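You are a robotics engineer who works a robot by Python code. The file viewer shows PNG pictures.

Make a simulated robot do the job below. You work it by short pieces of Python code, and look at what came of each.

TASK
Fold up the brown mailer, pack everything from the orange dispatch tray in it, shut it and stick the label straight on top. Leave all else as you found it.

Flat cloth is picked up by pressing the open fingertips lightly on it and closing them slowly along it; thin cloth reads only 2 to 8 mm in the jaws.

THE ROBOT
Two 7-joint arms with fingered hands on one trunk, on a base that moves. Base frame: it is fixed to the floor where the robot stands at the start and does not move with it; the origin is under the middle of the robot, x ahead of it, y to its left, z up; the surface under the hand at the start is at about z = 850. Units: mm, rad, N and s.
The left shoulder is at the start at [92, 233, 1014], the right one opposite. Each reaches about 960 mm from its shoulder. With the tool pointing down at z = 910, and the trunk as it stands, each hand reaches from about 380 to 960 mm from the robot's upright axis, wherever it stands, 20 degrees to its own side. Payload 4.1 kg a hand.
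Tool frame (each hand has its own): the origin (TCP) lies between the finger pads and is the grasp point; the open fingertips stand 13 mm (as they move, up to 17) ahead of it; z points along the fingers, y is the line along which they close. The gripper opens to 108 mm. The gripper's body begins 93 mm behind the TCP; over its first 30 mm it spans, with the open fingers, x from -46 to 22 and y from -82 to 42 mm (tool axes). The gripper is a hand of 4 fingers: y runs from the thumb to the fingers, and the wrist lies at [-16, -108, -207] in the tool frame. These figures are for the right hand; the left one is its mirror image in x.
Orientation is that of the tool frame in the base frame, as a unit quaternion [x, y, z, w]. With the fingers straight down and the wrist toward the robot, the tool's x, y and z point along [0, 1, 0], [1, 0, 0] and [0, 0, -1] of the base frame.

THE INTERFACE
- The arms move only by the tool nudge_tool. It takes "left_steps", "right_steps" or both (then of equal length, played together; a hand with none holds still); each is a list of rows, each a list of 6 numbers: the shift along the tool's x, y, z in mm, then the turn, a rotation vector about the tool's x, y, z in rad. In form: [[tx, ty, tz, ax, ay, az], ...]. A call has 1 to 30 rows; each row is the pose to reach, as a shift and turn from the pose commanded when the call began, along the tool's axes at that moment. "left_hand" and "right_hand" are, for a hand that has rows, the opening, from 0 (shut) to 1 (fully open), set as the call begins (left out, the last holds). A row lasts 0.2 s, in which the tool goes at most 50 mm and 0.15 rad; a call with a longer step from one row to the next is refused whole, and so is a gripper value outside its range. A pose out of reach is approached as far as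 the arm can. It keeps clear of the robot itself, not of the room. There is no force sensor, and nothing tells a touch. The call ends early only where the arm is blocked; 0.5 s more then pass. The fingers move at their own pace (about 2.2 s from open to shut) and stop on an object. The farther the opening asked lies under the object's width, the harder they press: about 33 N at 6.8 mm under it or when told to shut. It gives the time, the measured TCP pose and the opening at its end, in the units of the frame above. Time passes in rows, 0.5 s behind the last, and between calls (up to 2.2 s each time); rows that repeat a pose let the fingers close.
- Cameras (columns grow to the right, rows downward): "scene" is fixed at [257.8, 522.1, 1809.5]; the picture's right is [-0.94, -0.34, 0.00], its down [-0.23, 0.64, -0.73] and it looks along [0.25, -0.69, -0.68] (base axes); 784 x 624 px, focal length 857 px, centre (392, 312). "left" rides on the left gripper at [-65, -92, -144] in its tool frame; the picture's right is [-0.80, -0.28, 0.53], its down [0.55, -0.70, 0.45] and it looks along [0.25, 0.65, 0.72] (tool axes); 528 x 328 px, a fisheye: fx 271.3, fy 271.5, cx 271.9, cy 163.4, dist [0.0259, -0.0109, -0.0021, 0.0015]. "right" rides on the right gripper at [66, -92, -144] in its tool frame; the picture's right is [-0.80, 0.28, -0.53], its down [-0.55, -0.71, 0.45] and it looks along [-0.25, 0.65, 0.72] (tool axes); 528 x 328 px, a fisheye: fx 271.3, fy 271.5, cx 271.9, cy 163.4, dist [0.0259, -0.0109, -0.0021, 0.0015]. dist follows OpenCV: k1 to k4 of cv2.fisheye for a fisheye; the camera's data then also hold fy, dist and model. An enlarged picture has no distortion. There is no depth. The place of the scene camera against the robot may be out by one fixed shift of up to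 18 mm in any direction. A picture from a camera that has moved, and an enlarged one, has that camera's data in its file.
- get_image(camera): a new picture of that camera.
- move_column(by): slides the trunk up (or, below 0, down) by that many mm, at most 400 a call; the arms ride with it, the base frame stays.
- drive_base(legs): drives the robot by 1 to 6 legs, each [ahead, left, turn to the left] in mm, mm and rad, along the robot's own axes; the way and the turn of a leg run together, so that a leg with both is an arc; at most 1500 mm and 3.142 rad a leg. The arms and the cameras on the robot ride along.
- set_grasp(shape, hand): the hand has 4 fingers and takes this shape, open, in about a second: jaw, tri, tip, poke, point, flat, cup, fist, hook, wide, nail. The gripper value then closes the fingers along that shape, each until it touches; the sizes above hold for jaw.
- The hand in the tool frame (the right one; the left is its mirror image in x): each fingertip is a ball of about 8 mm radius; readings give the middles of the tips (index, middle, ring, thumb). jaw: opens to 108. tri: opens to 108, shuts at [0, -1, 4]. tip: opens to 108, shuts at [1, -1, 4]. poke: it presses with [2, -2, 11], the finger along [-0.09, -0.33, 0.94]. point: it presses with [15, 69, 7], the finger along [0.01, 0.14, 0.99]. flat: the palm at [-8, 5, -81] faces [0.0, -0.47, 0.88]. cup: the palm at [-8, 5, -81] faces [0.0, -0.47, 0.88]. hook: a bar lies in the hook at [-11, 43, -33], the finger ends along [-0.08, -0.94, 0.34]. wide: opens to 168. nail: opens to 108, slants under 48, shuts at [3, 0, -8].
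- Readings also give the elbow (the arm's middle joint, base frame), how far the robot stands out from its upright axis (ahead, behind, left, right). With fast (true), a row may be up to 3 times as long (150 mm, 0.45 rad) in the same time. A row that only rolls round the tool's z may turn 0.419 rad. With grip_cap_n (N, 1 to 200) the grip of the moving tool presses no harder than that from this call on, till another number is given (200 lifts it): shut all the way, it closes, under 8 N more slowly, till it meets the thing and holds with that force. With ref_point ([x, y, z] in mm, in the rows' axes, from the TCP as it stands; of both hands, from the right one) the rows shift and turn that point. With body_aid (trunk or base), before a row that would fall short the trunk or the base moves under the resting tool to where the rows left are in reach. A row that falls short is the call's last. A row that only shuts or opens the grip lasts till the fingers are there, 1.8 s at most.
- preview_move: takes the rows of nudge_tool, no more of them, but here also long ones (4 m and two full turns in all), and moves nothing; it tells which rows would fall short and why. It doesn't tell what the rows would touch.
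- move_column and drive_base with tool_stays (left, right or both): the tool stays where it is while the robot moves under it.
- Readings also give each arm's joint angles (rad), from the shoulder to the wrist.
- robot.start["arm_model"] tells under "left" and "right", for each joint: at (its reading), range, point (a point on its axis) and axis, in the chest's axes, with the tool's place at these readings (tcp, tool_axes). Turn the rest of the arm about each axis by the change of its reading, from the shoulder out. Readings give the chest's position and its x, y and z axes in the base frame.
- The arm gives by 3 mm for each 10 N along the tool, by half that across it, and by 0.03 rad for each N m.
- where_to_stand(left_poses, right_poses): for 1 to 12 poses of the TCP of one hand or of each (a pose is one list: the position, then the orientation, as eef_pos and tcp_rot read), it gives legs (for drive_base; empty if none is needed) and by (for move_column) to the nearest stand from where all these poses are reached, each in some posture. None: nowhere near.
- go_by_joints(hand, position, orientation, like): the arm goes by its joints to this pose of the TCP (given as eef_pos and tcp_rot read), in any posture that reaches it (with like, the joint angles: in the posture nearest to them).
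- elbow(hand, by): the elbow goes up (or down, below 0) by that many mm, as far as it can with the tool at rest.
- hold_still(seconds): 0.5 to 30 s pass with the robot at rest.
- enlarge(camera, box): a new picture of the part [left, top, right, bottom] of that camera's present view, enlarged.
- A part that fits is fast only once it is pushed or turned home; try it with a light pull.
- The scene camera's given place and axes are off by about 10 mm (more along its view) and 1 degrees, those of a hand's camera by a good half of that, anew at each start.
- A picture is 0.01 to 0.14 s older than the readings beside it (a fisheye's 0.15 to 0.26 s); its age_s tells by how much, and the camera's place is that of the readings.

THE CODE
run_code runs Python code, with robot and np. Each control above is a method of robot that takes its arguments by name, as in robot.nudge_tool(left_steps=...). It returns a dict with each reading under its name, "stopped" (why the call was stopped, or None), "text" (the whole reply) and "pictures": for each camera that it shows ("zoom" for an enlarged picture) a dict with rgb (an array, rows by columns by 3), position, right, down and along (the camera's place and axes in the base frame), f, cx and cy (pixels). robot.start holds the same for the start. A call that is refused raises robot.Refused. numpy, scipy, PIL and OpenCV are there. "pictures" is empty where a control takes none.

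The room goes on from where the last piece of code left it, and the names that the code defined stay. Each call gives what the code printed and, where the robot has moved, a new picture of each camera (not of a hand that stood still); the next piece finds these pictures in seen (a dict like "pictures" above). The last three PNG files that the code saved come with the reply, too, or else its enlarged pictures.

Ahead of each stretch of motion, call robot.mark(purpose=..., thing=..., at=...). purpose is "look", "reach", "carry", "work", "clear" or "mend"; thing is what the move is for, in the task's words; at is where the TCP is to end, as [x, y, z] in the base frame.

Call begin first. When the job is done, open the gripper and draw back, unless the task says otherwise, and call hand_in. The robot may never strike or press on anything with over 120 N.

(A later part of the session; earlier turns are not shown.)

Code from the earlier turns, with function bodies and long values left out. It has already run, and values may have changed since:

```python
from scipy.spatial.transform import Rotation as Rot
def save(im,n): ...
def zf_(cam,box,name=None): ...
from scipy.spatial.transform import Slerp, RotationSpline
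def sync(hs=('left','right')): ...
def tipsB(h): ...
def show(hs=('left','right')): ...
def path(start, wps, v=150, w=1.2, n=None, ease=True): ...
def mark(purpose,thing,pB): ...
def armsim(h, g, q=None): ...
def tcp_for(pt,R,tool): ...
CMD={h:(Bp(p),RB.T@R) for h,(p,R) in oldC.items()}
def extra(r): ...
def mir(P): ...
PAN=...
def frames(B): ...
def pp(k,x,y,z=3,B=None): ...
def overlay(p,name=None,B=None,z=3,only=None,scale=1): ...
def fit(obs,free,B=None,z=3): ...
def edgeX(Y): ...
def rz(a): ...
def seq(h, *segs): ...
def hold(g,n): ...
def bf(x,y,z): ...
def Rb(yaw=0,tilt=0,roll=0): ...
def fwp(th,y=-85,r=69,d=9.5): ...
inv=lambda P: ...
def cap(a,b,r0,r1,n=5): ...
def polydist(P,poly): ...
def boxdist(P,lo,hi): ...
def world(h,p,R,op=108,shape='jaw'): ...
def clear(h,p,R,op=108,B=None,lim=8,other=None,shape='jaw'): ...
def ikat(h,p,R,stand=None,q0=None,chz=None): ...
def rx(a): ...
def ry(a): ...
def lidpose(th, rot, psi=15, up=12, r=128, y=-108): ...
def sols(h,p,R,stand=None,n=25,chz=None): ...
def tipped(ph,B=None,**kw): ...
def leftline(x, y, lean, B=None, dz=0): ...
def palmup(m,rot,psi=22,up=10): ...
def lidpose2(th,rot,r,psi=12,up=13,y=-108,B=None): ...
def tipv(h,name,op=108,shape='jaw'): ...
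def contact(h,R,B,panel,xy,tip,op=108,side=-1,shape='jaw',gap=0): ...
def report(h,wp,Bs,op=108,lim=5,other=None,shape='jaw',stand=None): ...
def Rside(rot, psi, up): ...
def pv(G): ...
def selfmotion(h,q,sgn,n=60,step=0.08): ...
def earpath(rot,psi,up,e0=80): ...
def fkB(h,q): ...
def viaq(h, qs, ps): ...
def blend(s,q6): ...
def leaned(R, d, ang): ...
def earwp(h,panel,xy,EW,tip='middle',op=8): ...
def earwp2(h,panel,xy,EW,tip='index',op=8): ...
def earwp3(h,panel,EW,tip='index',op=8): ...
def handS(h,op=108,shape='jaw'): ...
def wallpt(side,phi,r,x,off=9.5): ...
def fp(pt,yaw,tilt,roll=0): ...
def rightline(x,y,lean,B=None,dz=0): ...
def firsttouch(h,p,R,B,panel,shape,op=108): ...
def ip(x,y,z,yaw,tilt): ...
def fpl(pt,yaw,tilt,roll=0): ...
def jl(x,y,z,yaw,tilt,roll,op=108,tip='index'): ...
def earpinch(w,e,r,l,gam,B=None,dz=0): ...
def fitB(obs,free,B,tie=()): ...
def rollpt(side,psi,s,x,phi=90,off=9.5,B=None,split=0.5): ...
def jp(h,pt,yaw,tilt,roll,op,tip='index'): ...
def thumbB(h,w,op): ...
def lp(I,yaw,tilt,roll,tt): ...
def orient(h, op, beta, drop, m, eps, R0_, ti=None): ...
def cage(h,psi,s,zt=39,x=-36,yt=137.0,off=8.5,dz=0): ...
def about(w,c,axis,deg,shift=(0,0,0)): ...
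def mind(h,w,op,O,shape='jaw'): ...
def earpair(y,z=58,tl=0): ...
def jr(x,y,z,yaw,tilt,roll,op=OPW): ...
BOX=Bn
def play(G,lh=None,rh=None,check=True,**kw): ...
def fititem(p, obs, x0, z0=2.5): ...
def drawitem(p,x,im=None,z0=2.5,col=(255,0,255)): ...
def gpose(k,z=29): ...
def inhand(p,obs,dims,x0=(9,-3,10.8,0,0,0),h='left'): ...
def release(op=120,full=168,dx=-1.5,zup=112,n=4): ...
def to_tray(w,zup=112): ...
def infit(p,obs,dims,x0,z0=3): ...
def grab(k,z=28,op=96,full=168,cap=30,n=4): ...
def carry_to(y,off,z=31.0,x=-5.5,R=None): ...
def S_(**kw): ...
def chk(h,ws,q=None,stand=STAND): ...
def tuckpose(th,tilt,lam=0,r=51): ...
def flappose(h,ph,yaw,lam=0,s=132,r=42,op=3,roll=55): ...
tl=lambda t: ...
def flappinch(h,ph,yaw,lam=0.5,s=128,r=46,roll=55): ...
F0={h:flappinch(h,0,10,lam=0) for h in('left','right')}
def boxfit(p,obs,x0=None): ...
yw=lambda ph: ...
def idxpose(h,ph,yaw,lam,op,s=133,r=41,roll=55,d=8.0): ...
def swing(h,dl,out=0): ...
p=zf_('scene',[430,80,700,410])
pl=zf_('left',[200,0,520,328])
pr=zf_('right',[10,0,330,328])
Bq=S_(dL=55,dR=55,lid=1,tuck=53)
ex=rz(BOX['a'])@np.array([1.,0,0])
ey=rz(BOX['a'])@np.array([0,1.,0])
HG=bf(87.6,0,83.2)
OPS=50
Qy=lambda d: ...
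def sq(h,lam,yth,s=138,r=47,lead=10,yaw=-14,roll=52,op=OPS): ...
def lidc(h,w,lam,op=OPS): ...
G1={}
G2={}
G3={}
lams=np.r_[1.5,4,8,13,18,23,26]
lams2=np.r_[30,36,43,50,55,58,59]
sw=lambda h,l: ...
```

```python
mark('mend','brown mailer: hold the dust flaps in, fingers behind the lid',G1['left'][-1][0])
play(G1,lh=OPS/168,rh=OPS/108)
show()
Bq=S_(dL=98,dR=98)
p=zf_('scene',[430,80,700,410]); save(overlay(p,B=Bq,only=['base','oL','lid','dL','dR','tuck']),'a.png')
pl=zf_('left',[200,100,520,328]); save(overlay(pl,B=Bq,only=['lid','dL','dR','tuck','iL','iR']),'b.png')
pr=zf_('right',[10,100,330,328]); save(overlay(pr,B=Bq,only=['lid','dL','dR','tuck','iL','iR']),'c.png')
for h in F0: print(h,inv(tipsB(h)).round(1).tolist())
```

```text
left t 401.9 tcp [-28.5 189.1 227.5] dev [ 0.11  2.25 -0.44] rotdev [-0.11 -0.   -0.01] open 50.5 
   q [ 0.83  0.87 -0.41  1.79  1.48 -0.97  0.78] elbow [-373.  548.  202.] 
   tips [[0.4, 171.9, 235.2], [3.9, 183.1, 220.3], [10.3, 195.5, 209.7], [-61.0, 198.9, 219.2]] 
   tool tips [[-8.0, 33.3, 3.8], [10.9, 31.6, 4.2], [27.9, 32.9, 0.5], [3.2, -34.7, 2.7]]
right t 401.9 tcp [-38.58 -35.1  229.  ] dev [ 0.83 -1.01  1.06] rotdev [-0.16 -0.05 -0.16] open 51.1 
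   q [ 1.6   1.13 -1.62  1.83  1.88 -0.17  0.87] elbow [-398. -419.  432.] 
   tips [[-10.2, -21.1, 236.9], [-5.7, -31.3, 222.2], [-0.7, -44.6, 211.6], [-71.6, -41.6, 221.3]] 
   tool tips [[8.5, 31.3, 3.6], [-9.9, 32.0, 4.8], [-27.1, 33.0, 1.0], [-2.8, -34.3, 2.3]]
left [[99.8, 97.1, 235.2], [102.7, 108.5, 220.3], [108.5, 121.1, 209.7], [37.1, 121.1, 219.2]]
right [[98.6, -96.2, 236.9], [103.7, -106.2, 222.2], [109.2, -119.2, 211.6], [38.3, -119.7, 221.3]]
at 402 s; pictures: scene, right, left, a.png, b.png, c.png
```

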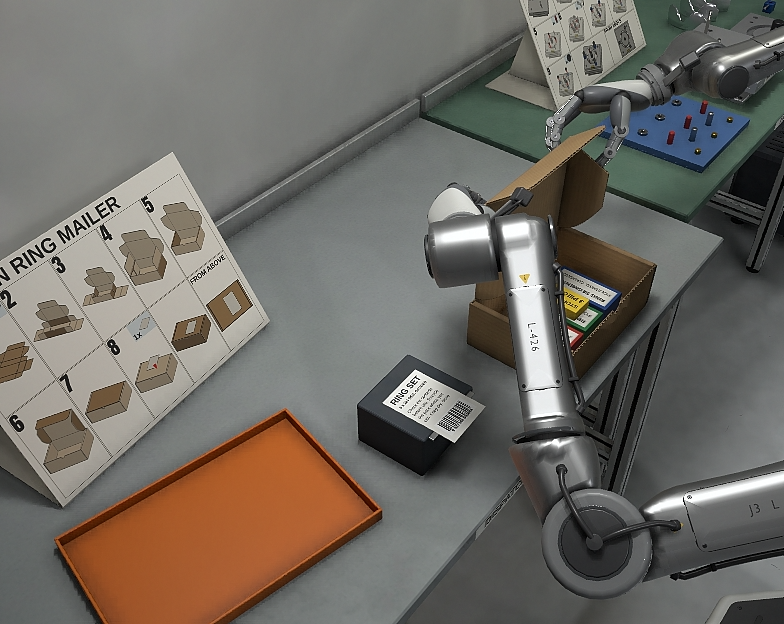

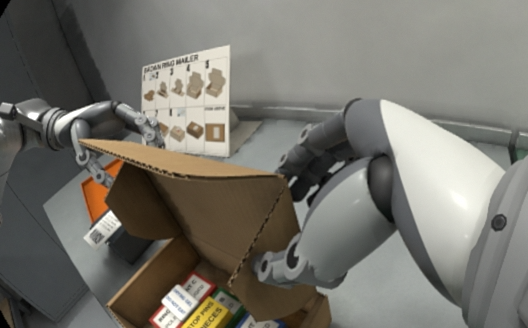

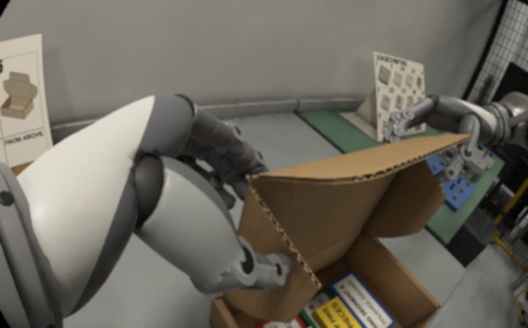

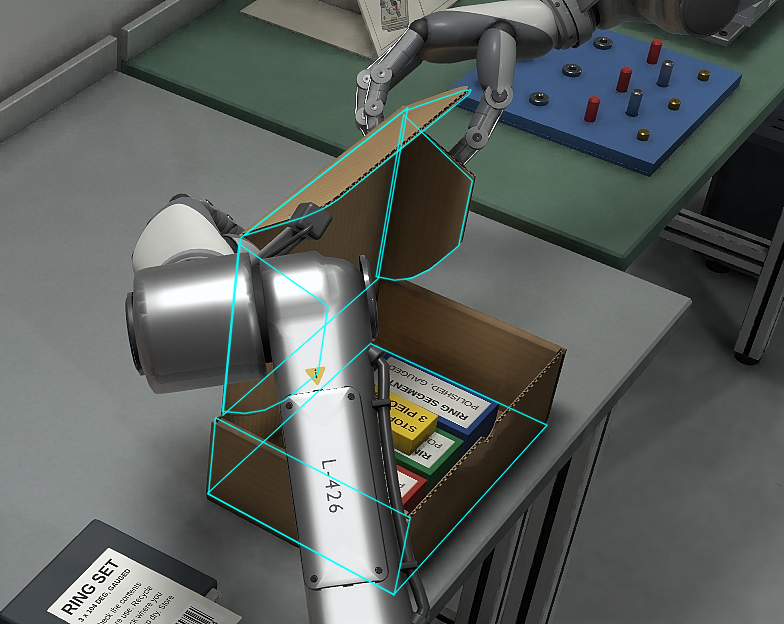

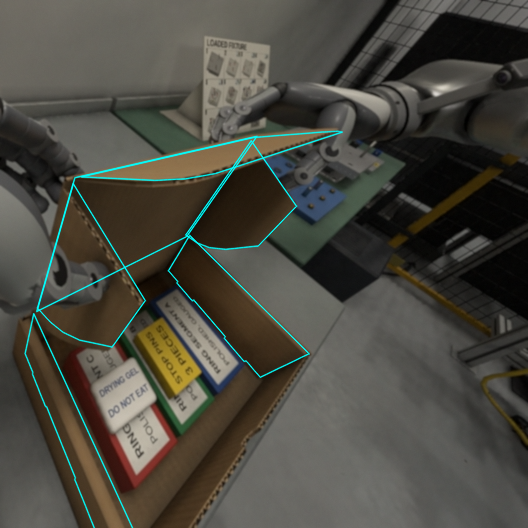

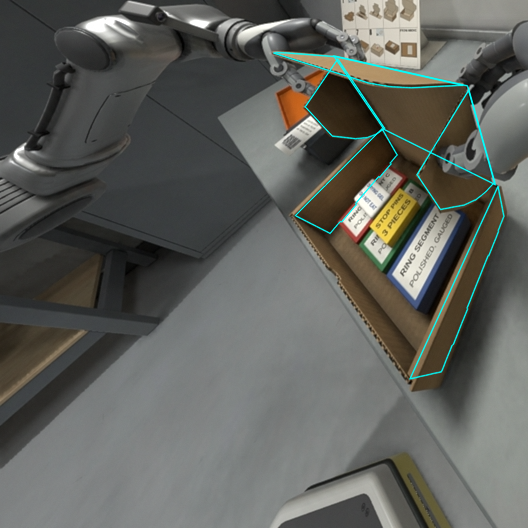

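```python
mark('work','brown mailer: swing the lid down',G3['left'][-1][0])
play({h:G2[h][:5] for h in F0})
show()
Bq=S_(dL=97,dR=97,lid=17)
p=zf_('scene',[430,80,700,410]); save(overlay(p,B=Bq,only=['base','oL','oR','lid','dL','dR','tuck']),'a.png')
pl=zf_('left',[200,100,520,328]); save(overlay(pl,B=Bq,only=['lid','dL','dR','tuck','iL','iR']),'b.png')
pr=zf_('right',[10,100,330,328]); save(overlay(pr,B=Bq,only=['lid','dL','dR','tuck','iL','iR']),'c.png')
```

```text
left t 403.4 tcp [-69.36 190.69 208.6 ] dev [0.19 1.84 1.01] rotdev [-0.3   0.17 -0.15] open 50.2 
   q [ 0.62  0.89 -0.37  2.02  1.27 -0.75  0.72] elbow [-425.  571.  156.] 
   tips [[-43.9, 171.0, 224.0], [-36.3, 184.6, 210.5], [-27.2, 196.8, 201.9], [-96.9, 199.2, 192.5]] 
   tool tips [[-9.6, 33.9, 5.9], [10.9, 31.6, 4.2], [27.9, 32.9, 0.5], [2.7, -32.8, 3.1]]
right t 403.4 tcp [-80.31 -32.1  208.5 ] dev [ 0.05 -0.01  0.91] rotdev [ 0.11 -0.29 -0.13] open 48.6 
   q [ 1.97  1.06 -2.23  2.04  2.18  0.47  0.5 ] elbow [-398. -375.  522.] 
   tips [[-52.3, -16.9, 223.0], [-46.8, -28.3, 211.0], [-39.1, -41.6, 202.4], [-108.5, -38.0, 191.8]] 
   tool tips [[7.4, 33.8, 5.3], [-9.9, 32.0, 4.8], [-27.1, 33.0, 1.0], [-3.1, -33.0, 3.2]]
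at 403 s; pictures: scene, right, left, a.png, b.png, c.png
```

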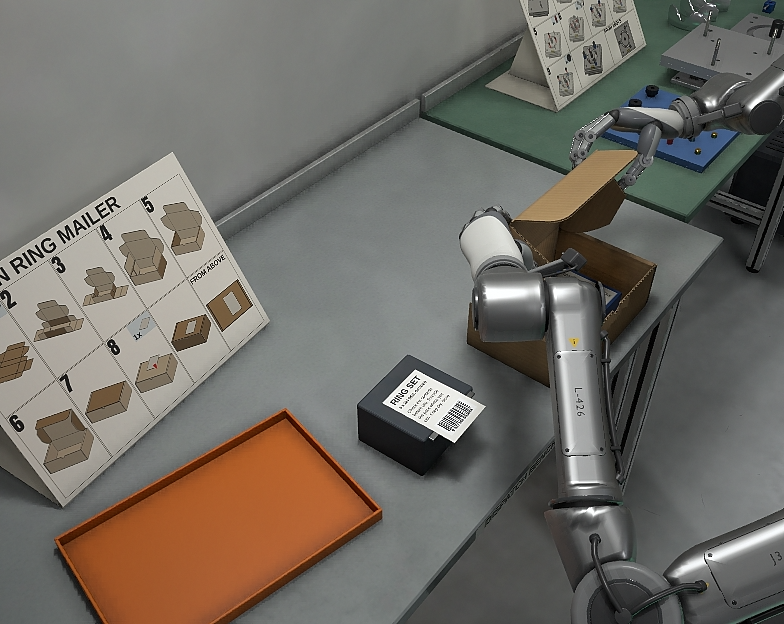

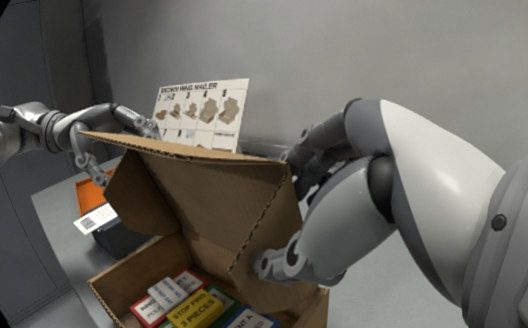

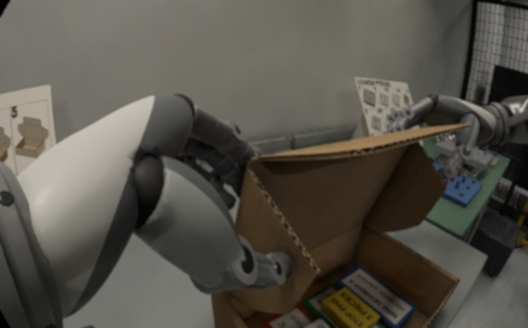

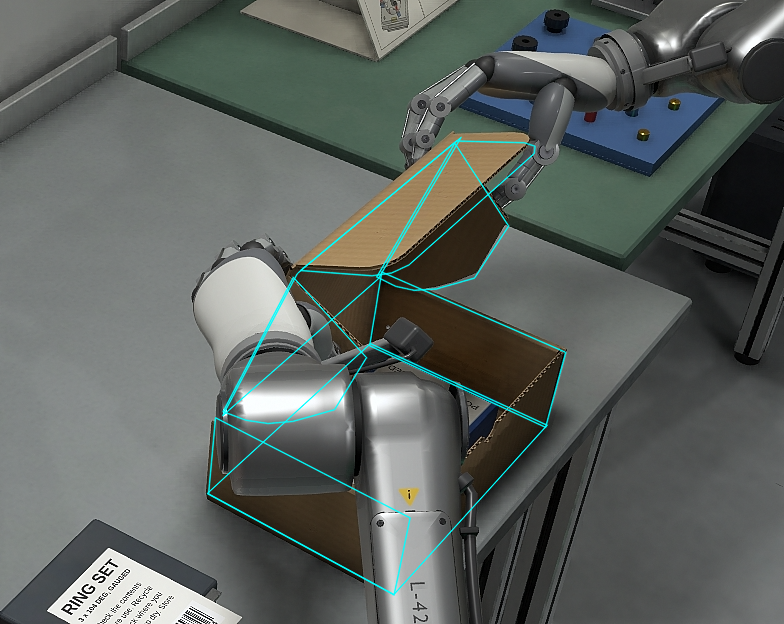

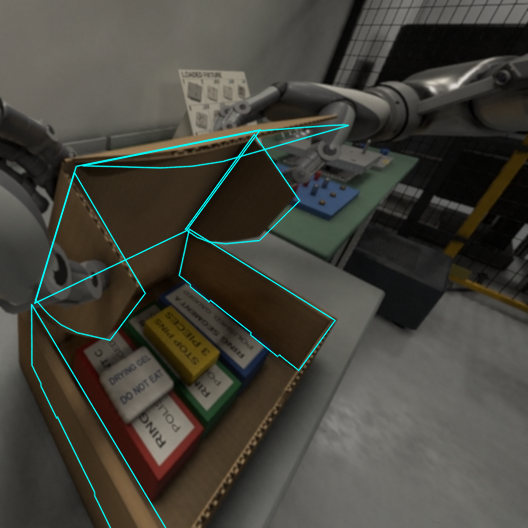

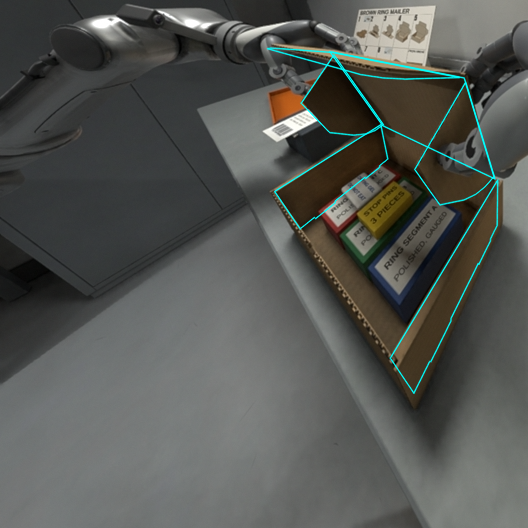

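```python
l3=np.r_[21,26,32,38,43,45]; l4=np.r_[48,53,58,61,62]
def sw(h,l):
    w=sq(h,l,np.interp(l,[0,40,62],[118.5,118.0,121])-(1.3 if h=='left' else 0),s=np.interp(l,[0,20,62],[138,130,131]),r=np.interp(l,[20,62],[47,44]),lead=np.interp(l,[0,59],[7,0]))
    return w
G3={h:[sw(h,l) for l in l3] for h in F0}; G4={h:[sw(h,l) for l in l4] for h in F0}
print(pv({h:G3[h]+G4[h] for h in F0})); print(clear('left',*G4['left'][-1],OPS,B=S_(dL=96,dR=96,lid=59),lim=12))
play(G3)
show()
Bq=S_(dL=97,dR=97,lid=42)
p=zf_('scene',[430,80,700,410]); save(overlay(p,B=Bq,only=['base','oL','oR','lid','dL','dR','tuck']),'a.png')
pl=zf_('left',[180,100,500,328],'b.png')
pr=zf_('right',[30,100,350,328],'c.png')
```

```text
(True, 'every row is in reach')
['index/lid 2', 'index/dL 6', 'index/tuck 11', 'indextip/lid 0', 'middle/lid 10', 'middle/dL 12', 'middletip/lid 3', 'middletip/dL 8', 'ringtip/lid 8', 'ringtip/dL 9', 'thumb/dL 6', 'thumb/sL 12', 'thumbtip/dL -2', 'thumbtip/sL 10', 'thumbtip/iL 12']
left t 405.1 tcp [-118.37  191.81  167.4 ] dev [-1.55  1.77 -0.17] rotdev [ 0.01 -0.06 -0.27] open 50.4 
   q [ 0.34  0.85 -0.36  2.18  1.06 -0.41  0.41] elbow [-504.  579.   92.] 
   tips [[-101.7, 174.6, 192.1], [-88.9, 185.9, 182.7], [-77.1, 197.9, 178.3], [-137.0, 200.0, 141.3]] 
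   tool tips [[-8.5, 33.1, 4.2], [10.9, 31.6, 4.2], [27.9, 32.9, 0.5], [2.7, -32.8, 3.1]]
right t 405.1 tcp [-128.88  -29.37  168.7 ] dev [-1.3   0.59  1.13] rotdev [-0.13 -0.05 -0.29] open 49.6 
   q [ 1.76  1.1  -2.17  2.22  2.18  0.86 -0.07] elbow [-395. -405.  461.] 
   tips [[-111.3, -13.8, 192.6], [-99.1, -25.4, 184.3], [-88.8, -39.0, 179.8], [-148.1, -35.8, 142.3]] 
   tool tips [[8.9, 32.0, 4.4], [-9.9, 32.0, 4.8], [-27.1, 33.0, 1.0], [-3.1, -33.0, 3.2]]
at 405 s; pictures: scene, right, left, a.png, b.png, c.png
```

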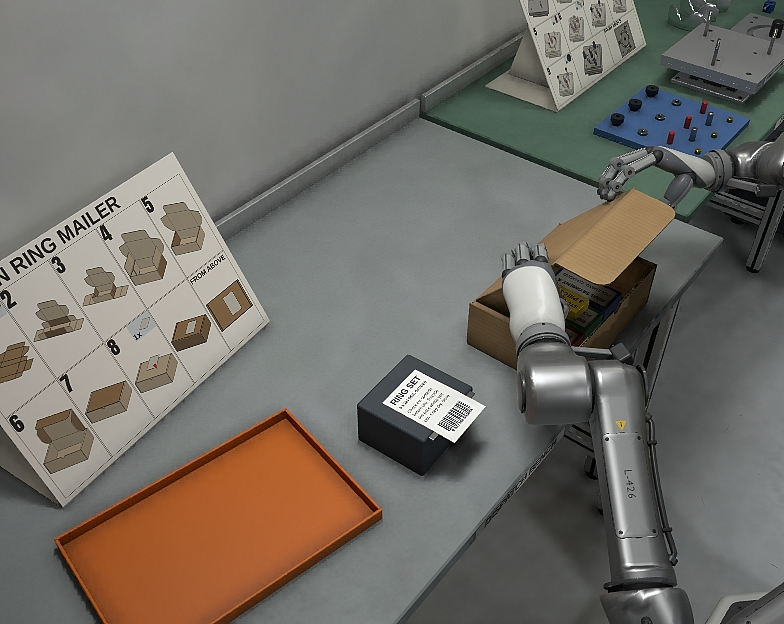

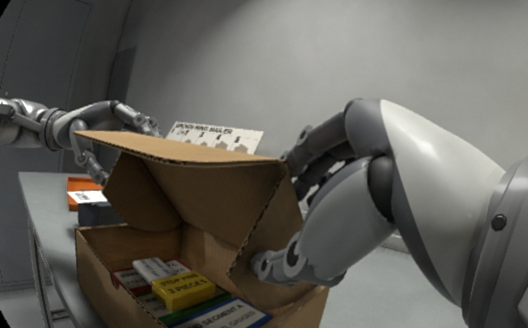

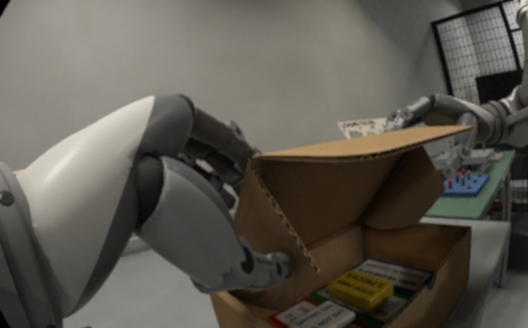

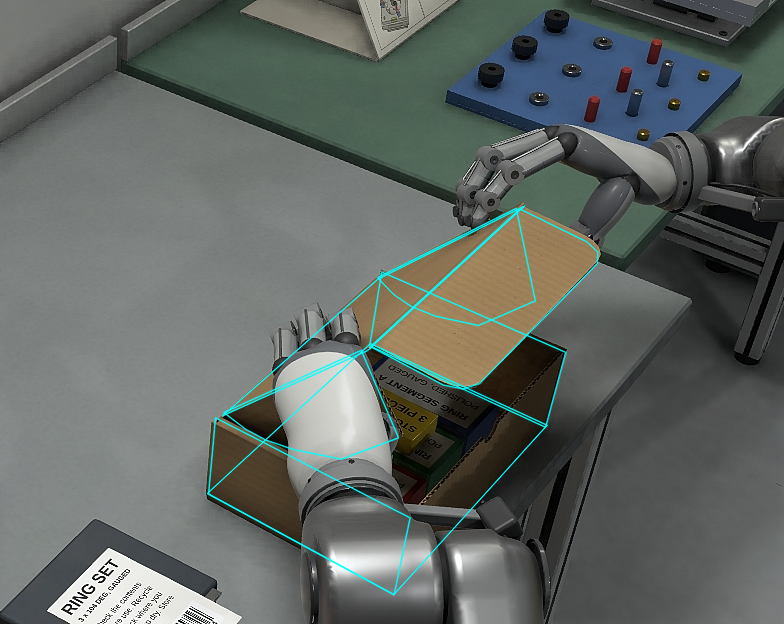

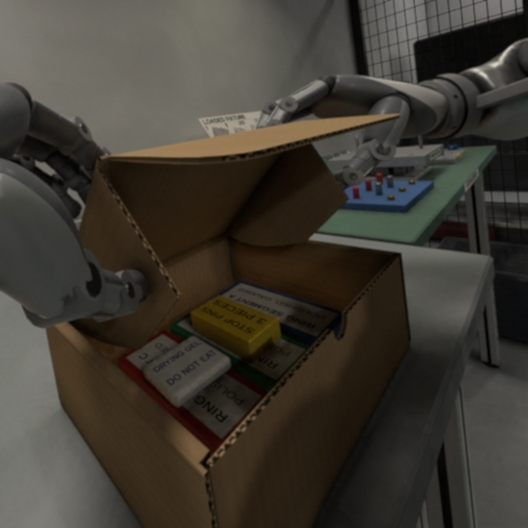

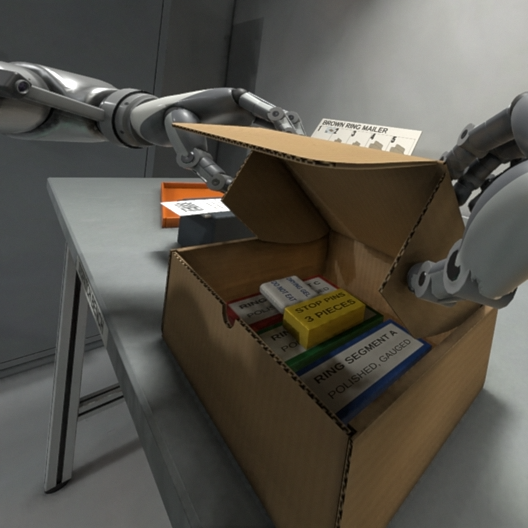

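```python
G4={h:[sw(h,l) for l in (47,51,55,58,59)] for h in F0}
play(G4)
show()
Bq=S_(dL=95,dR=95,lid=56.5)
p=zf_('scene',[450,160,700,410]); save(overlay(p,B=Bq,only=['base','oL','oR','lid','dL','dR','tuck']),'a.png')
pl=zf_('left',[180,100,500,328]); save(overlay(pl,B=Bq,only=['lid','tuck','fw']),'b.png')
pr=zf_('right',[30,100,350,328]); save(overlay(pr,B=Bq,only=['lid','tuck','fw']),'c.png')
for h in F0: print(h,inv(tipsB(h)).round(1).tolist())
```

```text
left t 406.6 tcp [-132.92  195.41  138.8 ] dev [ 0.    2.67 -1.33] rotdev [-0.09 -0.12 -0.32] open 49.9 
   q [ 0.27  0.92 -0.49  2.17  1.1  -0.09  0.14] elbow [-533.  597.   99.] 
   tips [[-121.9, 178.5, 166.7], [-107.4, 189.7, 160.1], [-94.9, 201.7, 158.2], [-145.5, 203.2, 109.2]] 
   tool tips [[-8.5, 33.1, 4.2], [10.9, 31.6, 4.2], [27.9, 32.9, 0.5], [2.7, -32.8, 3.1]]
right t 406.6 tcp [-142.89  -31.48  140.5 ] dev [ 0.97 -0.4   0.37] rotdev [-0.03  0.23 -0.2 ] open 47.4 
   q [ 1.61  1.07 -2.16  2.23  2.01  1.05 -0.25] elbow [-383. -412.  414.] 
   tips [[-129.3, -16.1, 166.7], [-117.1, -27.3, 162.0], [-106.0, -40.9, 159.8], [-156.3, -37.6, 109.8]] 
   tool tips [[7.4, 32.1, 5.1], [-9.9, 32.0, 4.8], [-27.1, 33.0, 1.0], [-2.9, -33.7, 4.1]]
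left [[-22.7, 97.7, 166.7], [-8.8, 109.6, 160.1], [3.1, 122.2, 158.2], [-47.5, 121.3, 109.2]]
right [[-20.6, -97.0, 166.7], [-7.8, -107.6, 162.0], [3.9, -120.6, 159.8], [-46.5, -119.8, 109.8]]
at 407 s; pictures: scene, right, left, a.png, b.png, c.png
```

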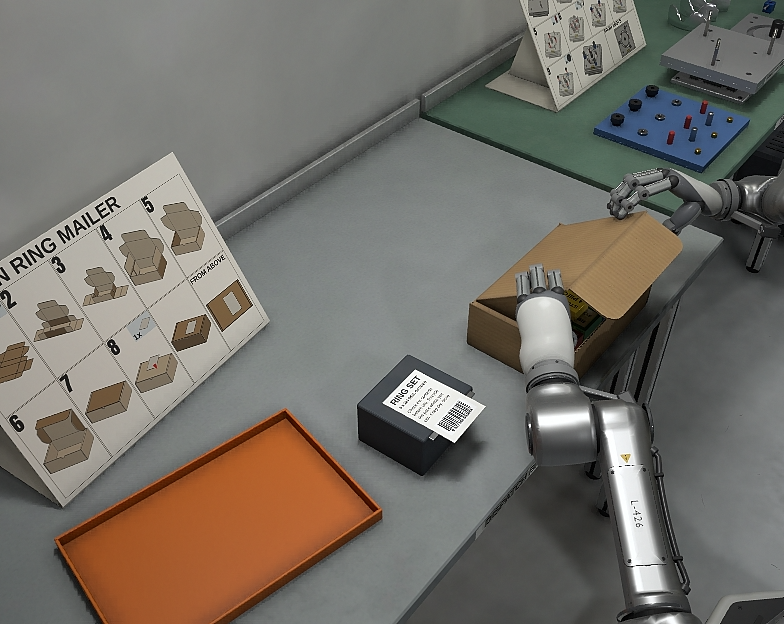

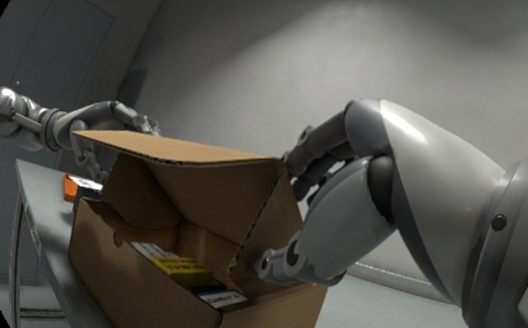

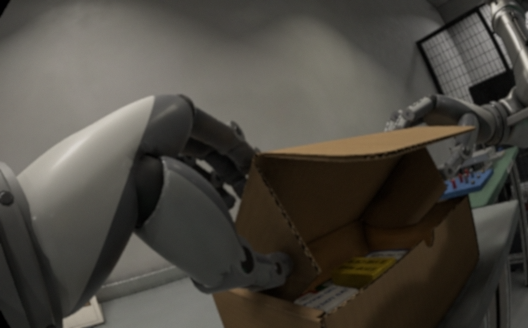

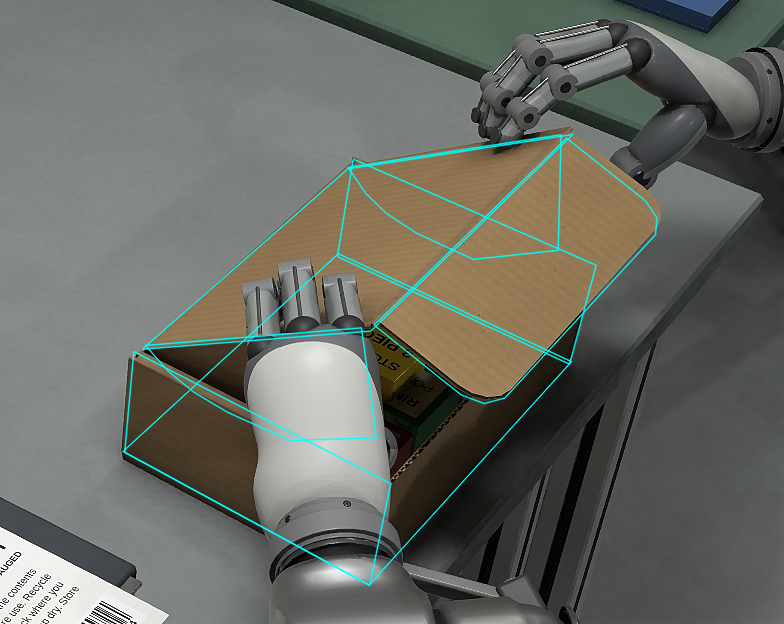

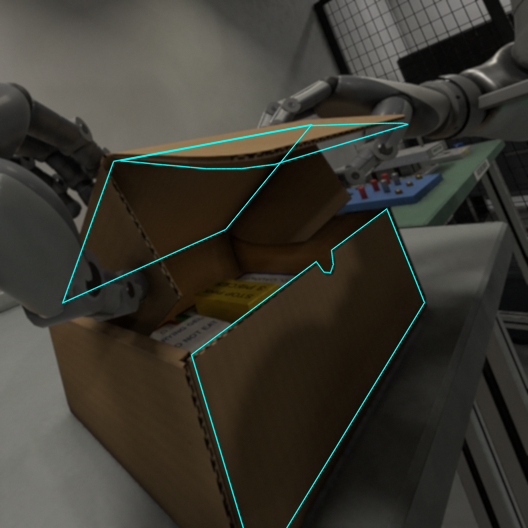

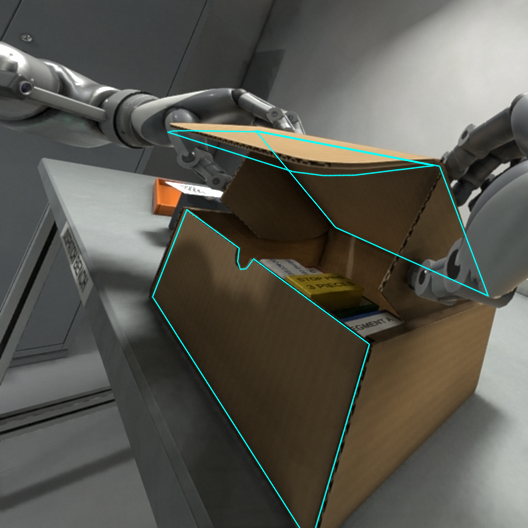

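```python
BOX.update(lid=56,tuck=51,dL=92,dR=92)
OPT=55
def corner(lam,th,r,gapT=0,gapF=0,op=OPT,y=2):
    B=S_(lid=lam,tuck=th); T=pp('tuck',340.7+r,y,1.5-9.2-gapT,B); tv=tipv('left','thumb',op); fv=tipv('left','middle',op)
    Rp,t=frames(B)['lid']
    def f(tilt):
        R=Rb(0,tilt,0); return ((T+R@(fv-tv)-t)@Rp)[2]-(1.5-9.2-gapF)
    from scipy.optimize import brentq
    tilt=brentq(f,-30,75); R=Rb(0,tilt,0); s=((T+R@(fv-tv)-t)@Rp)[0]-170
    return (tcp_for(T,R,tv),R),round(tilt,1),round(s)
for a in[(56,51,48,2,0),(56.5,70,48),(57,90,48),(57,108,47),(64,109,44),(72,107,38)]:
    w,ti,s=corner(*a); B=S_(lid=a[0],tuck=a[1]); print(a,inv(w[0]).round(),ti,s,'tip',inv(pp('tuck',418,0,1.5,B)).round(),clear('left',*w,OPT,B=B,lim=4))
K0=corner(56,51,48,2,0)[0]
Rl=CMD['left'][1]; sl=Slerp([0,1],Rot.from_matrix([Rl,K0[1]])); Ri=lambda u: sl(u).as_matrix()
gl=seq('left',([(CMD['left'][0]+22*ey+[0,0,8],Ri(0.05)),(bf(-48,148,190),Ri(0.35)),(bf(-66,85,218),Ri(0.7)),(K0[0]+[0,10,22],Ri(0.96)),K0],dict(v=170)))
for w in gl: print(inv(w[0]).round(),clear('left',*w,OPT,lim=7),mind('left',w,OPT,world('right',*CMD['right'],OPS)))
print(pv({'left':gl+[corner(*a)[0] for a in[(56.5,70,48),(57,90,48),(57,108,47),(64,109,44),(72,107,38)]]}))
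```

```text
(56, 51, 48, 2, 0) [-69.  -1. 177.] 2.7 152 tip [-128.   -0.  154.] ['indextip/lid 0', 'middletip/lid 0', 'ringtip/lid 3', 'thumbtip/tuck 2']
(56.5, 70, 48) [-67.  -1. 166.] 15.9 149 tip [-117.    0.  130.] ['indextip/lid 0', 'middletip/lid 0', 'ringtip/lid 2', 'thumbtip/tuck 0']
(57, 90, 48) [-59.  -1. 156.] 24.4 140 tip [-98.   0. 110.] ['indextip/lid 0', 'middletip/lid 0', 'ringtip/lid 2', 'thumbtip/tuck 0']
(57, 108, 47) [-46.  -1. 148.] 23.7 125 tip [-76.  -0. 100.] ['indextip/lid 0', 'middletip/lid 0', 'ringtip/lid 2', 'thumbtip/tuck 0']
(64, 109, 44) [-50.  -1. 131.] 26.7 121 tip [-75.  -0.  80.] ['indextip/lid 0', 'middletip/lid 0', 'ringtip/lid 2', 'thumbtip/tuck 0']
(72, 107, 38) [-55.  -1. 115.] 28.0 118 tip [-76.   0.  57.] ['indextip/lid 0', 'middletip/lid 0', 'ringtip/lid 3', 'thumbtip/tuck 0']
[-34. 125. 144.] ['indextip/lid 5'] (188, 'indextip', 'indextip')
[-36. 139. 157.] [] (202, 'indextip', 'indextip')
[-41. 146. 174.] [] (210, 'indextip', 'indextip')
[-47. 148. 189.] [] (214, 'indextip', 'indextip')
[-54. 140. 201.] [] (208, 'indextip', 'indextip')
[-60. 118. 212.] [] (190, 'indextip', 'indextip')
[-65.  91. 218.] [] (166, 'indextip', 'indextip')
[-68.  61. 216.] [] (137, 'indextip', 'indextip')
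[-70.  24. 207.] [] (101, 'indextip', 'indextip')
[-69.   3. 190.] [] (77, 'indextip', 'indextip')
[-69.  -1. 177.] ['indextip/lid 0', 'middletip/lid 0', 'ringtip/lid 3', 'thumbtip/tuck 2'] (71, 'indextip', 'indextip')
(True, 'every row is in reach')
at 407 s; pictures: scene
```

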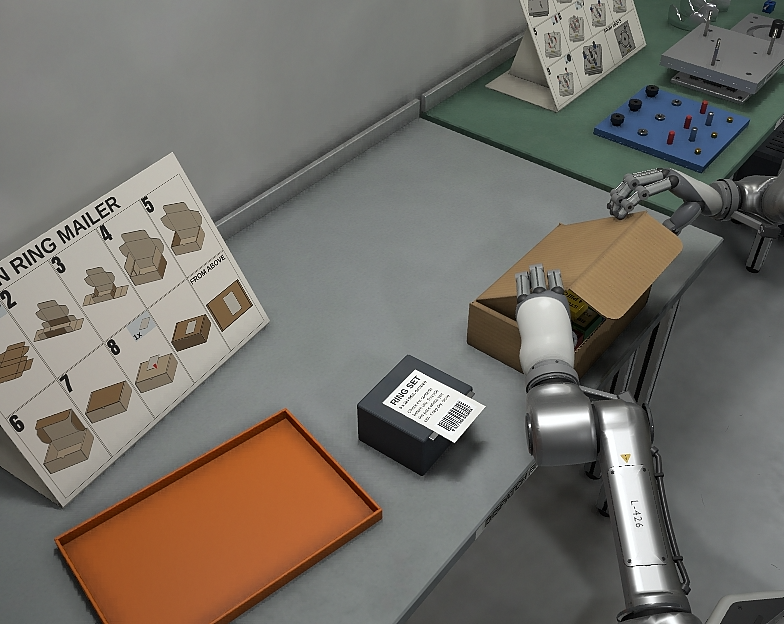

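```python
gr=path(CMD['right'],[(CMD['right'][0]-8*ey,CMD['right'][1])],n=2)
mark('reach','brown mailer: tuck flap',K0[0])
play({'left':gl,'right':gr},lh=OPT/168)
show()
p=zf_('scene',[450,160,700,410]); save(overlay(p,only=['base','oL','oR','lid','dL','dR','tuck']),'a.png')
pl=zf_('left',[180,60,528,328]); save(overlay(pl,only=['lid','tuck','fw']),'b.png')
pr=zf_('right',[30,70,350,328]); save(overlay(pr,only=['lid','tuck','fw']),'c.png')
for h in F0: print(h,inv(tipsB(h)).round(1).tolist())
```

```text
left t 409.4 tcp [-174.16   82.39  177.3 ] dev [-0.96  0.28  0.03] rotdev [ 0.07 -0.04 -0.07] open 54.7 
   q [ 1.18  0.61 -0.98  2.27  0.74 -1.95  1.55] elbow [-289.  418.  246.] 
   tips [[-139.5, 71.0, 174.5], [-138.0, 90.8, 175.3], [-138.1, 108.4, 178.4], [-209.4, 87.3, 172.9]] 
   tool tips [[-9.6, 35.0, 4.4], [10.2, 35.6, 3.7], [27.8, 34.7, 0.6], [3.1, -35.6, 2.7]]
right t 409.4 tcp [-145.33  -39.06  140.2 ] dev [-1.07  0.    0.07] rotdev [ 0.03  0.29 -0.34] open 49.4 
   q [ 1.61  1.09 -2.18  2.23  1.99  1.06 -0.23] elbow [-394. -415.  418.] 
   tips [[-133.4, -23.3, 166.6], [-119.5, -35.0, 161.6], [-108.4, -48.5, 159.4], [-158.7, -45.9, 110.6]] 
   tool tips [[8.9, 31.4, 4.5], [-9.9, 32.0, 4.8], [-27.1, 33.0, 1.0], [-3.1, -32.9, 2.9]]
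left [[-35.0, -10.5, 174.5], [-34.5, 9.3, 175.3], [-35.5, 26.9, 178.4], [-105.6, 2.3, 172.9]]
right [[-24.3, -104.5, 166.6], [-9.8, -115.4, 161.6], [1.9, -128.4, 159.4], [-48.5, -128.2, 110.6]]
at 409 s; pictures: scene, right, left, a.png, b.png, c.png
```

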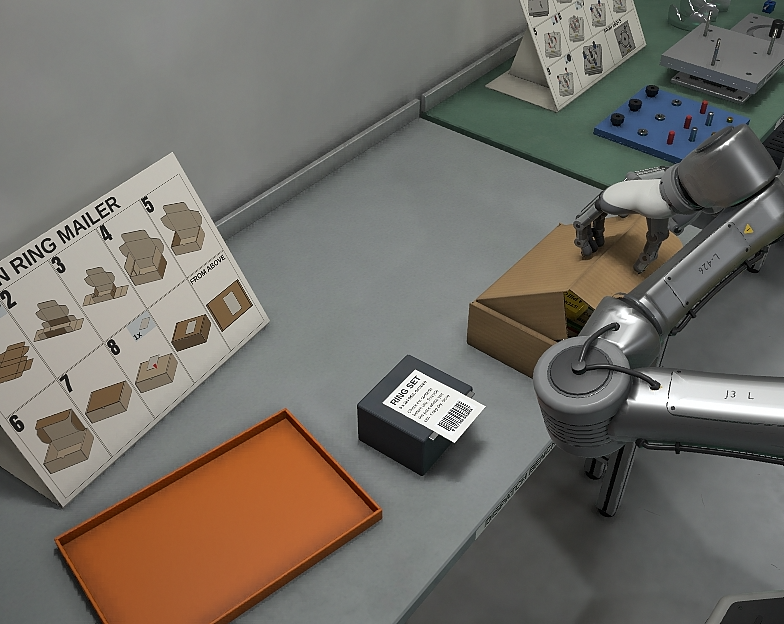

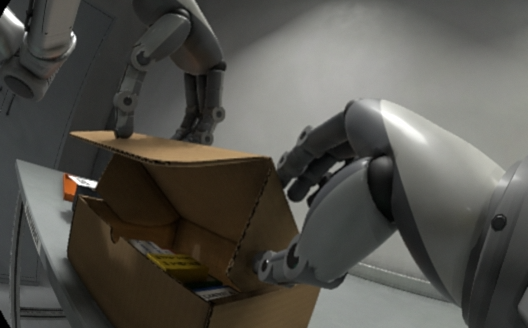

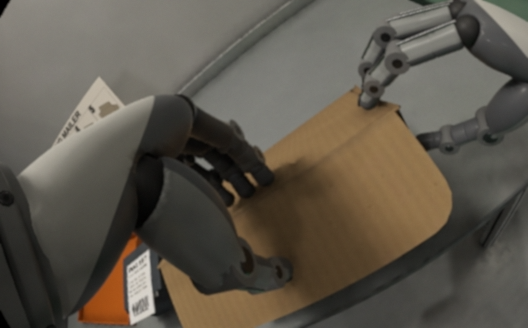

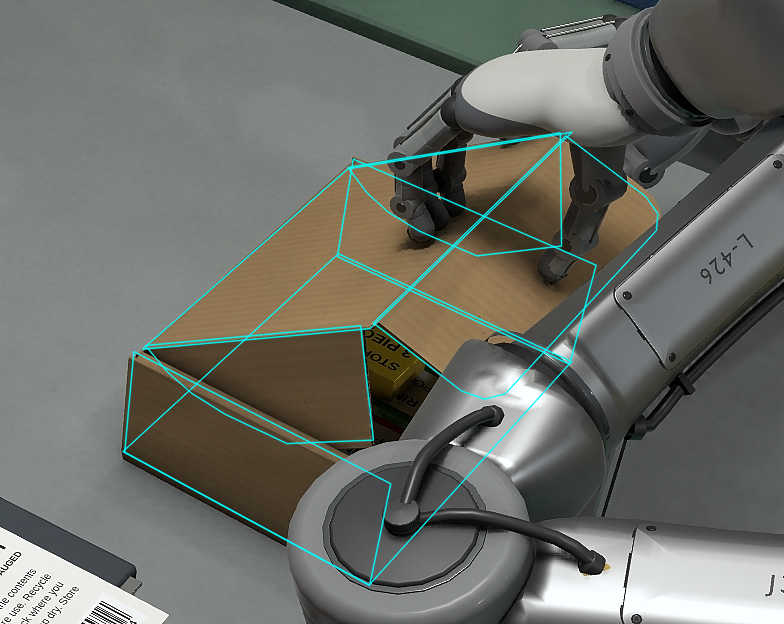

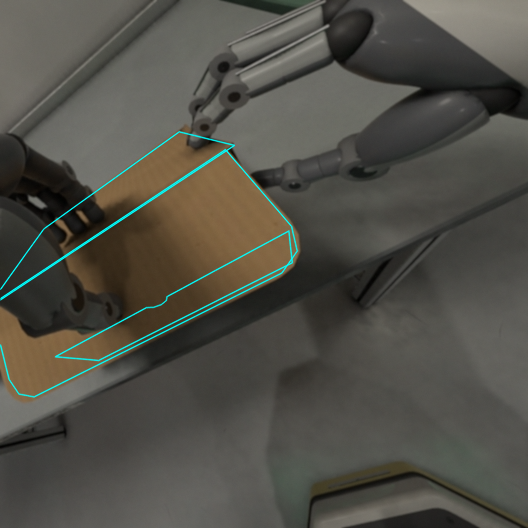

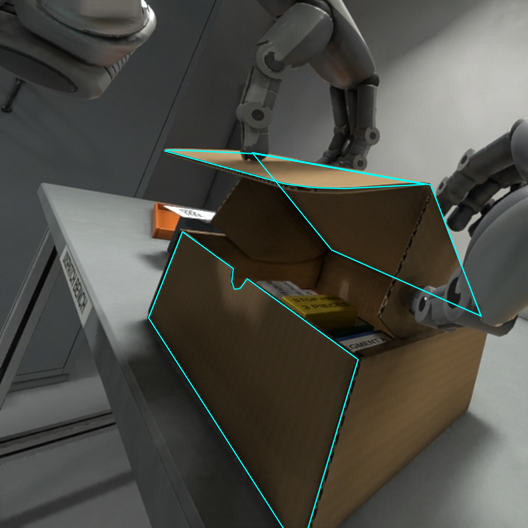

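```python
RBr=Qy(12)@Rb(82.5,0,0)
print(rz(-BOX['a'])@RBr)
def dist(h,w,op,panels,B=None):
    T=frames(B or BOX); out={}
    for k,(P,r) in world(h,*w,op).items():
        out[k]=round(float(min((polydist((P-T[pk][1])@T[pk][0],PAN[pk][3])-r).min() for pk in panels)),1)
    return {k:v for k,v in out.items() if v<15}
for x in(100,104,108,112): print(x,dist('right',(bf(x,-32,66),RBr),108,['bw','lid']))
```

```text
[[-0.97  0.13  0.21]
 [ 0.13  0.99  0.  ]
 [-0.21  0.03 -0.98]]
100 {'index': -3.5, 'indextip': 2.7, 'thumb': -3.7, 'thumbtip': 2.1}
104 {'index': 0.5, 'indextip': 6.7, 'thumb': 0.2, 'thumbtip': 6.1}
108 {'index': 4.5, 'indextip': 10.7, 'thumb': 4.1, 'thumbtip': 10.1}
112 {'index': 7.9, 'indextip': 14.7, 'thumb': 8.1, 'thumbtip': 14.1}
at 409 s; pictures: none, as the robot has not moved
```

```python
WB=(bf(105.5,-32,66),RBr)
sl=Slerp([0,1],Rot.from_matrix([CMD['right'][1],RBr])); Ri=lambda u: sl(u).as_matrix()
gr=seq('right',([(CMD['right'][0]-24*ey+4*ex+[0,0,10],Ri(0.04)),(bf(25,-152,168),Ri(0.4)),(bf(95,-95,150),Ri(0.8)),(bf(120,-42,112),Ri(0.98)),(bf(113,-32,78),RBr),WB],dict(v=170)))
for i,w in enumerate(gr):
    op=min(108,50+10*i); print(inv(w[0]).round(),clear('right',*w,op,lim=7),mind('right',w,op,world('left',*CMD['left'],OPT)))
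print(pv({'right':gr})); o=armsim('right',gr); print(o[-1][0].round(2),o[-1][3][3:].round().tolist())
for a in[(57,108,47),(72,107,38)]: print(mind('right',WB,108,world('left',*corner(*a)[0],OPT)))
```

```text
[ -33. -135.  145.] ['indextip/lid 5', 'indextip/dR 6'] (92, 'indextip', 'index')
[ -25. -148.  155.] [] (101, 'indextip', 'index')
[  -8. -151.  162.] [] (102, 'indextip', 'index')
[  13. -152.  167.] [] (105, 'indextip', 'index')
[  34. -150.  168.] [] (108, 'indextip', 'index')
[  55. -138.  164.] [] (109, 'index', 'index')
[  76. -118.  158.] [] (109, 'index', 'index')
[ 95. -95. 150.] [] (105, 'index', 'middle')
[112. -66. 134.] [] (98, 'palm', 'middle')
[120. -41. 109.] [] (92, 'cam', 'index')
[112. -32.  76.] [] (81, 'cam', 'index')
[106. -32.  66.] ['index/bw 2', 'index/lid 3', 'thumb/bw 2', 'thumb/lid 2'] (80, 'cam', 'index')
(True, 'every row is in reach')
[ 1.79  0.56 -2.31  1.25  0.25  0.43  1.33] [[-296.0, -226.0, 432.0], [-205.0, -198.0, 378.0], [-47.0, -65.0, 269.0], [-32.0, -32.0, 227.0]]
(67, 'palm', 'indextip')
(79, 'palm', 'middle')
at 409 s; pictures: scene
```

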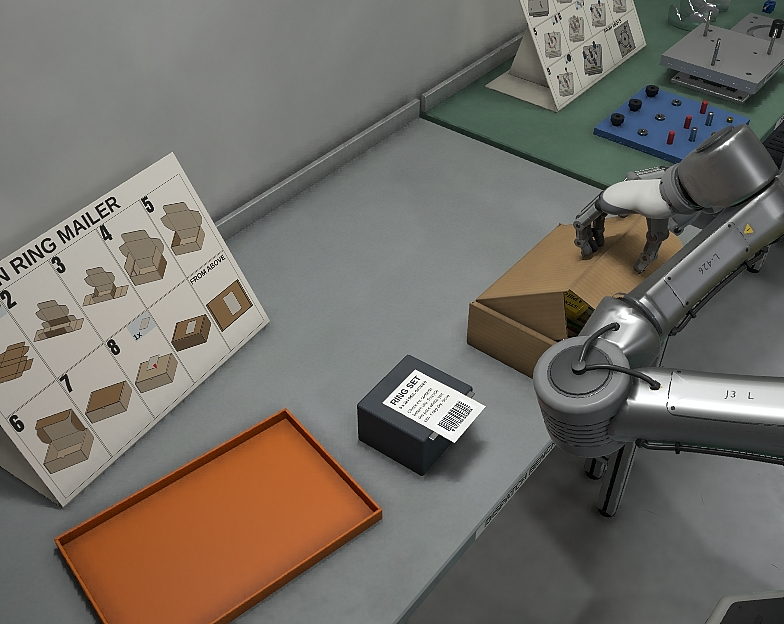

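```python
mark('reach','brown mailer: brace the back wall',WB[0])
play({'right':gr},rh=1.0)
show()
p=zf_('scene',[450,160,700,410]); save(overlay(p,only=['base','oL','oR','lid','dL','dR','tuck']),'a.png')
pr=zf_('right',[150,70,470,328]); save(overlay(pr,only=['lid','tuck','bw']),'c.png')
for h in F0: print(h,inv(tipsB(h)).round(1).tolist())
```

```text
left t 412.9 tcp [-173.79   83.55  177.1 ] dev [-0.59  1.44 -0.17] rotdev [ 0.   -0.14 -0.17] open 54.5 
   q [ 1.17  0.61 -0.98  2.27  0.73 -1.95  1.55] elbow [-289.  418.  246.] 
   tips [[-139.2, 72.1, 174.4], [-137.6, 91.7, 174.1], [-137.7, 109.5, 178.2], [-209.0, 88.5, 172.7]] 
   tool tips [[-9.6, 35.0, 4.4], [10.0, 35.5, 4.7], [27.8, 34.7, 0.6], [3.1, -35.6, 2.7]]
right t 412.9 tcp [-0.11 40.77 68.3 ] dev [ 0.08 -1.91  2.3 ] rotdev [ 0.2  -0.   -0.12] open 103.7 
   q [ 1.84  0.54 -2.39  1.32  0.46  0.4   1.18] elbow [-301. -218.  453.] 
   tips [[3.0, 102.2, 64.5], [22.0, 99.1, 68.5], [37.1, 97.8, 75.5], [-3.1, -20.3, 66.2]] 
   tool tips [[8.9, 60.8, 3.9], [-10.8, 61.3, 4.0], [-27.0, 62.9, 0.3], [-7.7, -60.7, 1.9]]
left [[-34.7, -9.4, 174.4], [-34.2, 10.2, 174.1], [-35.1, 28.0, 178.2], [-105.3, 3.5, 172.7]]
right [[105.7, 27.5, 64.5], [124.9, 25.4, 68.5], [140.1, 24.8, 75.5], [105.7, -95.1, 66.2]]
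at 413 s; pictures: scene, right, a.png, c.png
```

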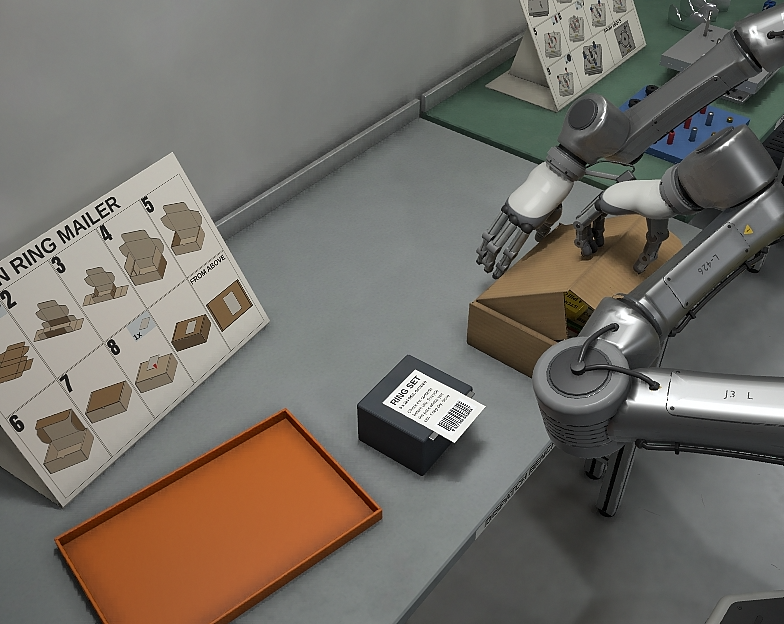

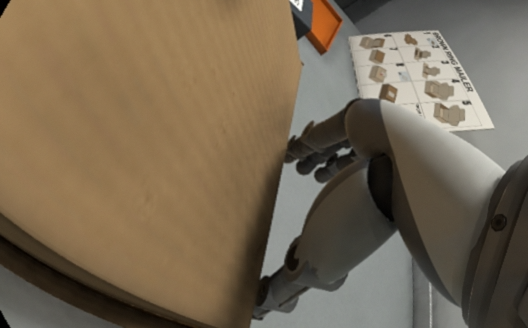

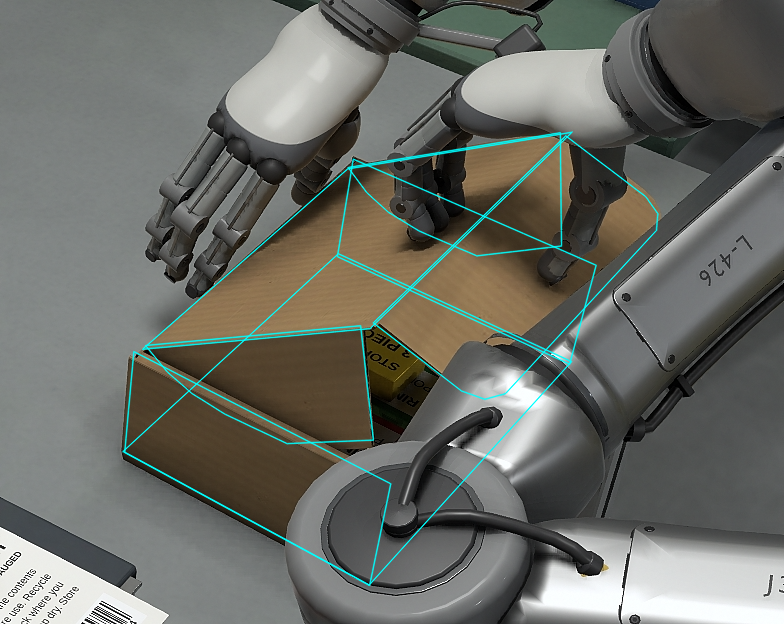

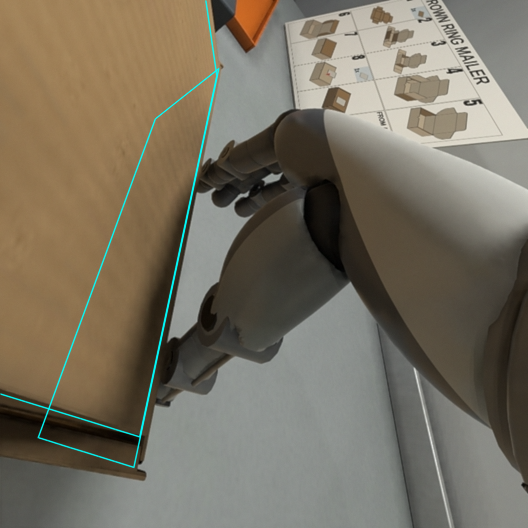

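```python
g=[corner(*a)[0] for a in[(56,54,48),(56.3,62,48),(56.5,72,48),(56.8,83,48),(57,94,48),(57,103,47),(57,109,47),(57,111,47)]]
mark('work','brown mailer: tuck the front flap in',g[-1][0])
play({'left':g})
show()
Bq=S_(lid=57,tuck=107)
p=zf_('scene',[450,160,700,410]); save(overlay(p,B=Bq,only=['base','oL','oR','lid','dL','tuck','fw']),'a.png')
pl=zf_('left',[200,60,528,328]); save(overlay(pl,B=Bq,only=['lid','tuck','fw']),'b.png'); save(pl['rgb'],'c.png')
for h in F0: print(h,inv(tipsB(h)).round(1).tolist())
```

```text
left t 415.0 tcp [-149.3    82.36  146.5 ] dev [-1.73  1.5   0.26] rotdev [-0.19  0.22 -0.36] open 56.6 
   q [ 1.15  0.67 -1.31  2.29  0.21 -1.8   1.66] elbow [-297.  439.  235.] 
   tips [[-115.9, 70.9, 156.2], [-115.3, 89.5, 155.9], [-115.6, 108.4, 159.4], [-182.2, 88.1, 130.2]] 
   tool tips [[-9.6, 35.0, 4.4], [9.0, 34.6, 4.4], [27.8, 34.7, 0.6], [4.0, -36.9, 2.0]]
right t 415.0 tcp [ 0.7  41.55 68.4 ] dev [ 0.88 -1.13  2.4 ] rotdev [ 0.2  -0.   -0.12] open 103.7 
   q [ 1.84  0.54 -2.39  1.31  0.46  0.4   1.18] elbow [-300. -217.  451.] 
   tips [[3.8, 102.9, 64.6], [22.8, 99.9, 68.6], [37.9, 98.5, 75.6], [-2.3, -19.6, 66.3]] 
   tool tips [[8.9, 60.8, 3.9], [-10.8, 61.3, 4.0], [-27.0, 62.9, 0.3], [-7.7, -60.7, 1.9]]
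left [[-11.5, -9.4, 156.2], [-11.7, 9.2, 155.9], [-13.0, 28.0, 159.4], [-78.5, 4.5, 130.2]]
right [[106.5, 28.4, 64.6], [125.7, 26.2, 68.6], [140.8, 25.6, 75.6], [106.4, -94.3, 66.3]]
at 415 s; pictures: scene, left, a.png, b.png, c.png
```

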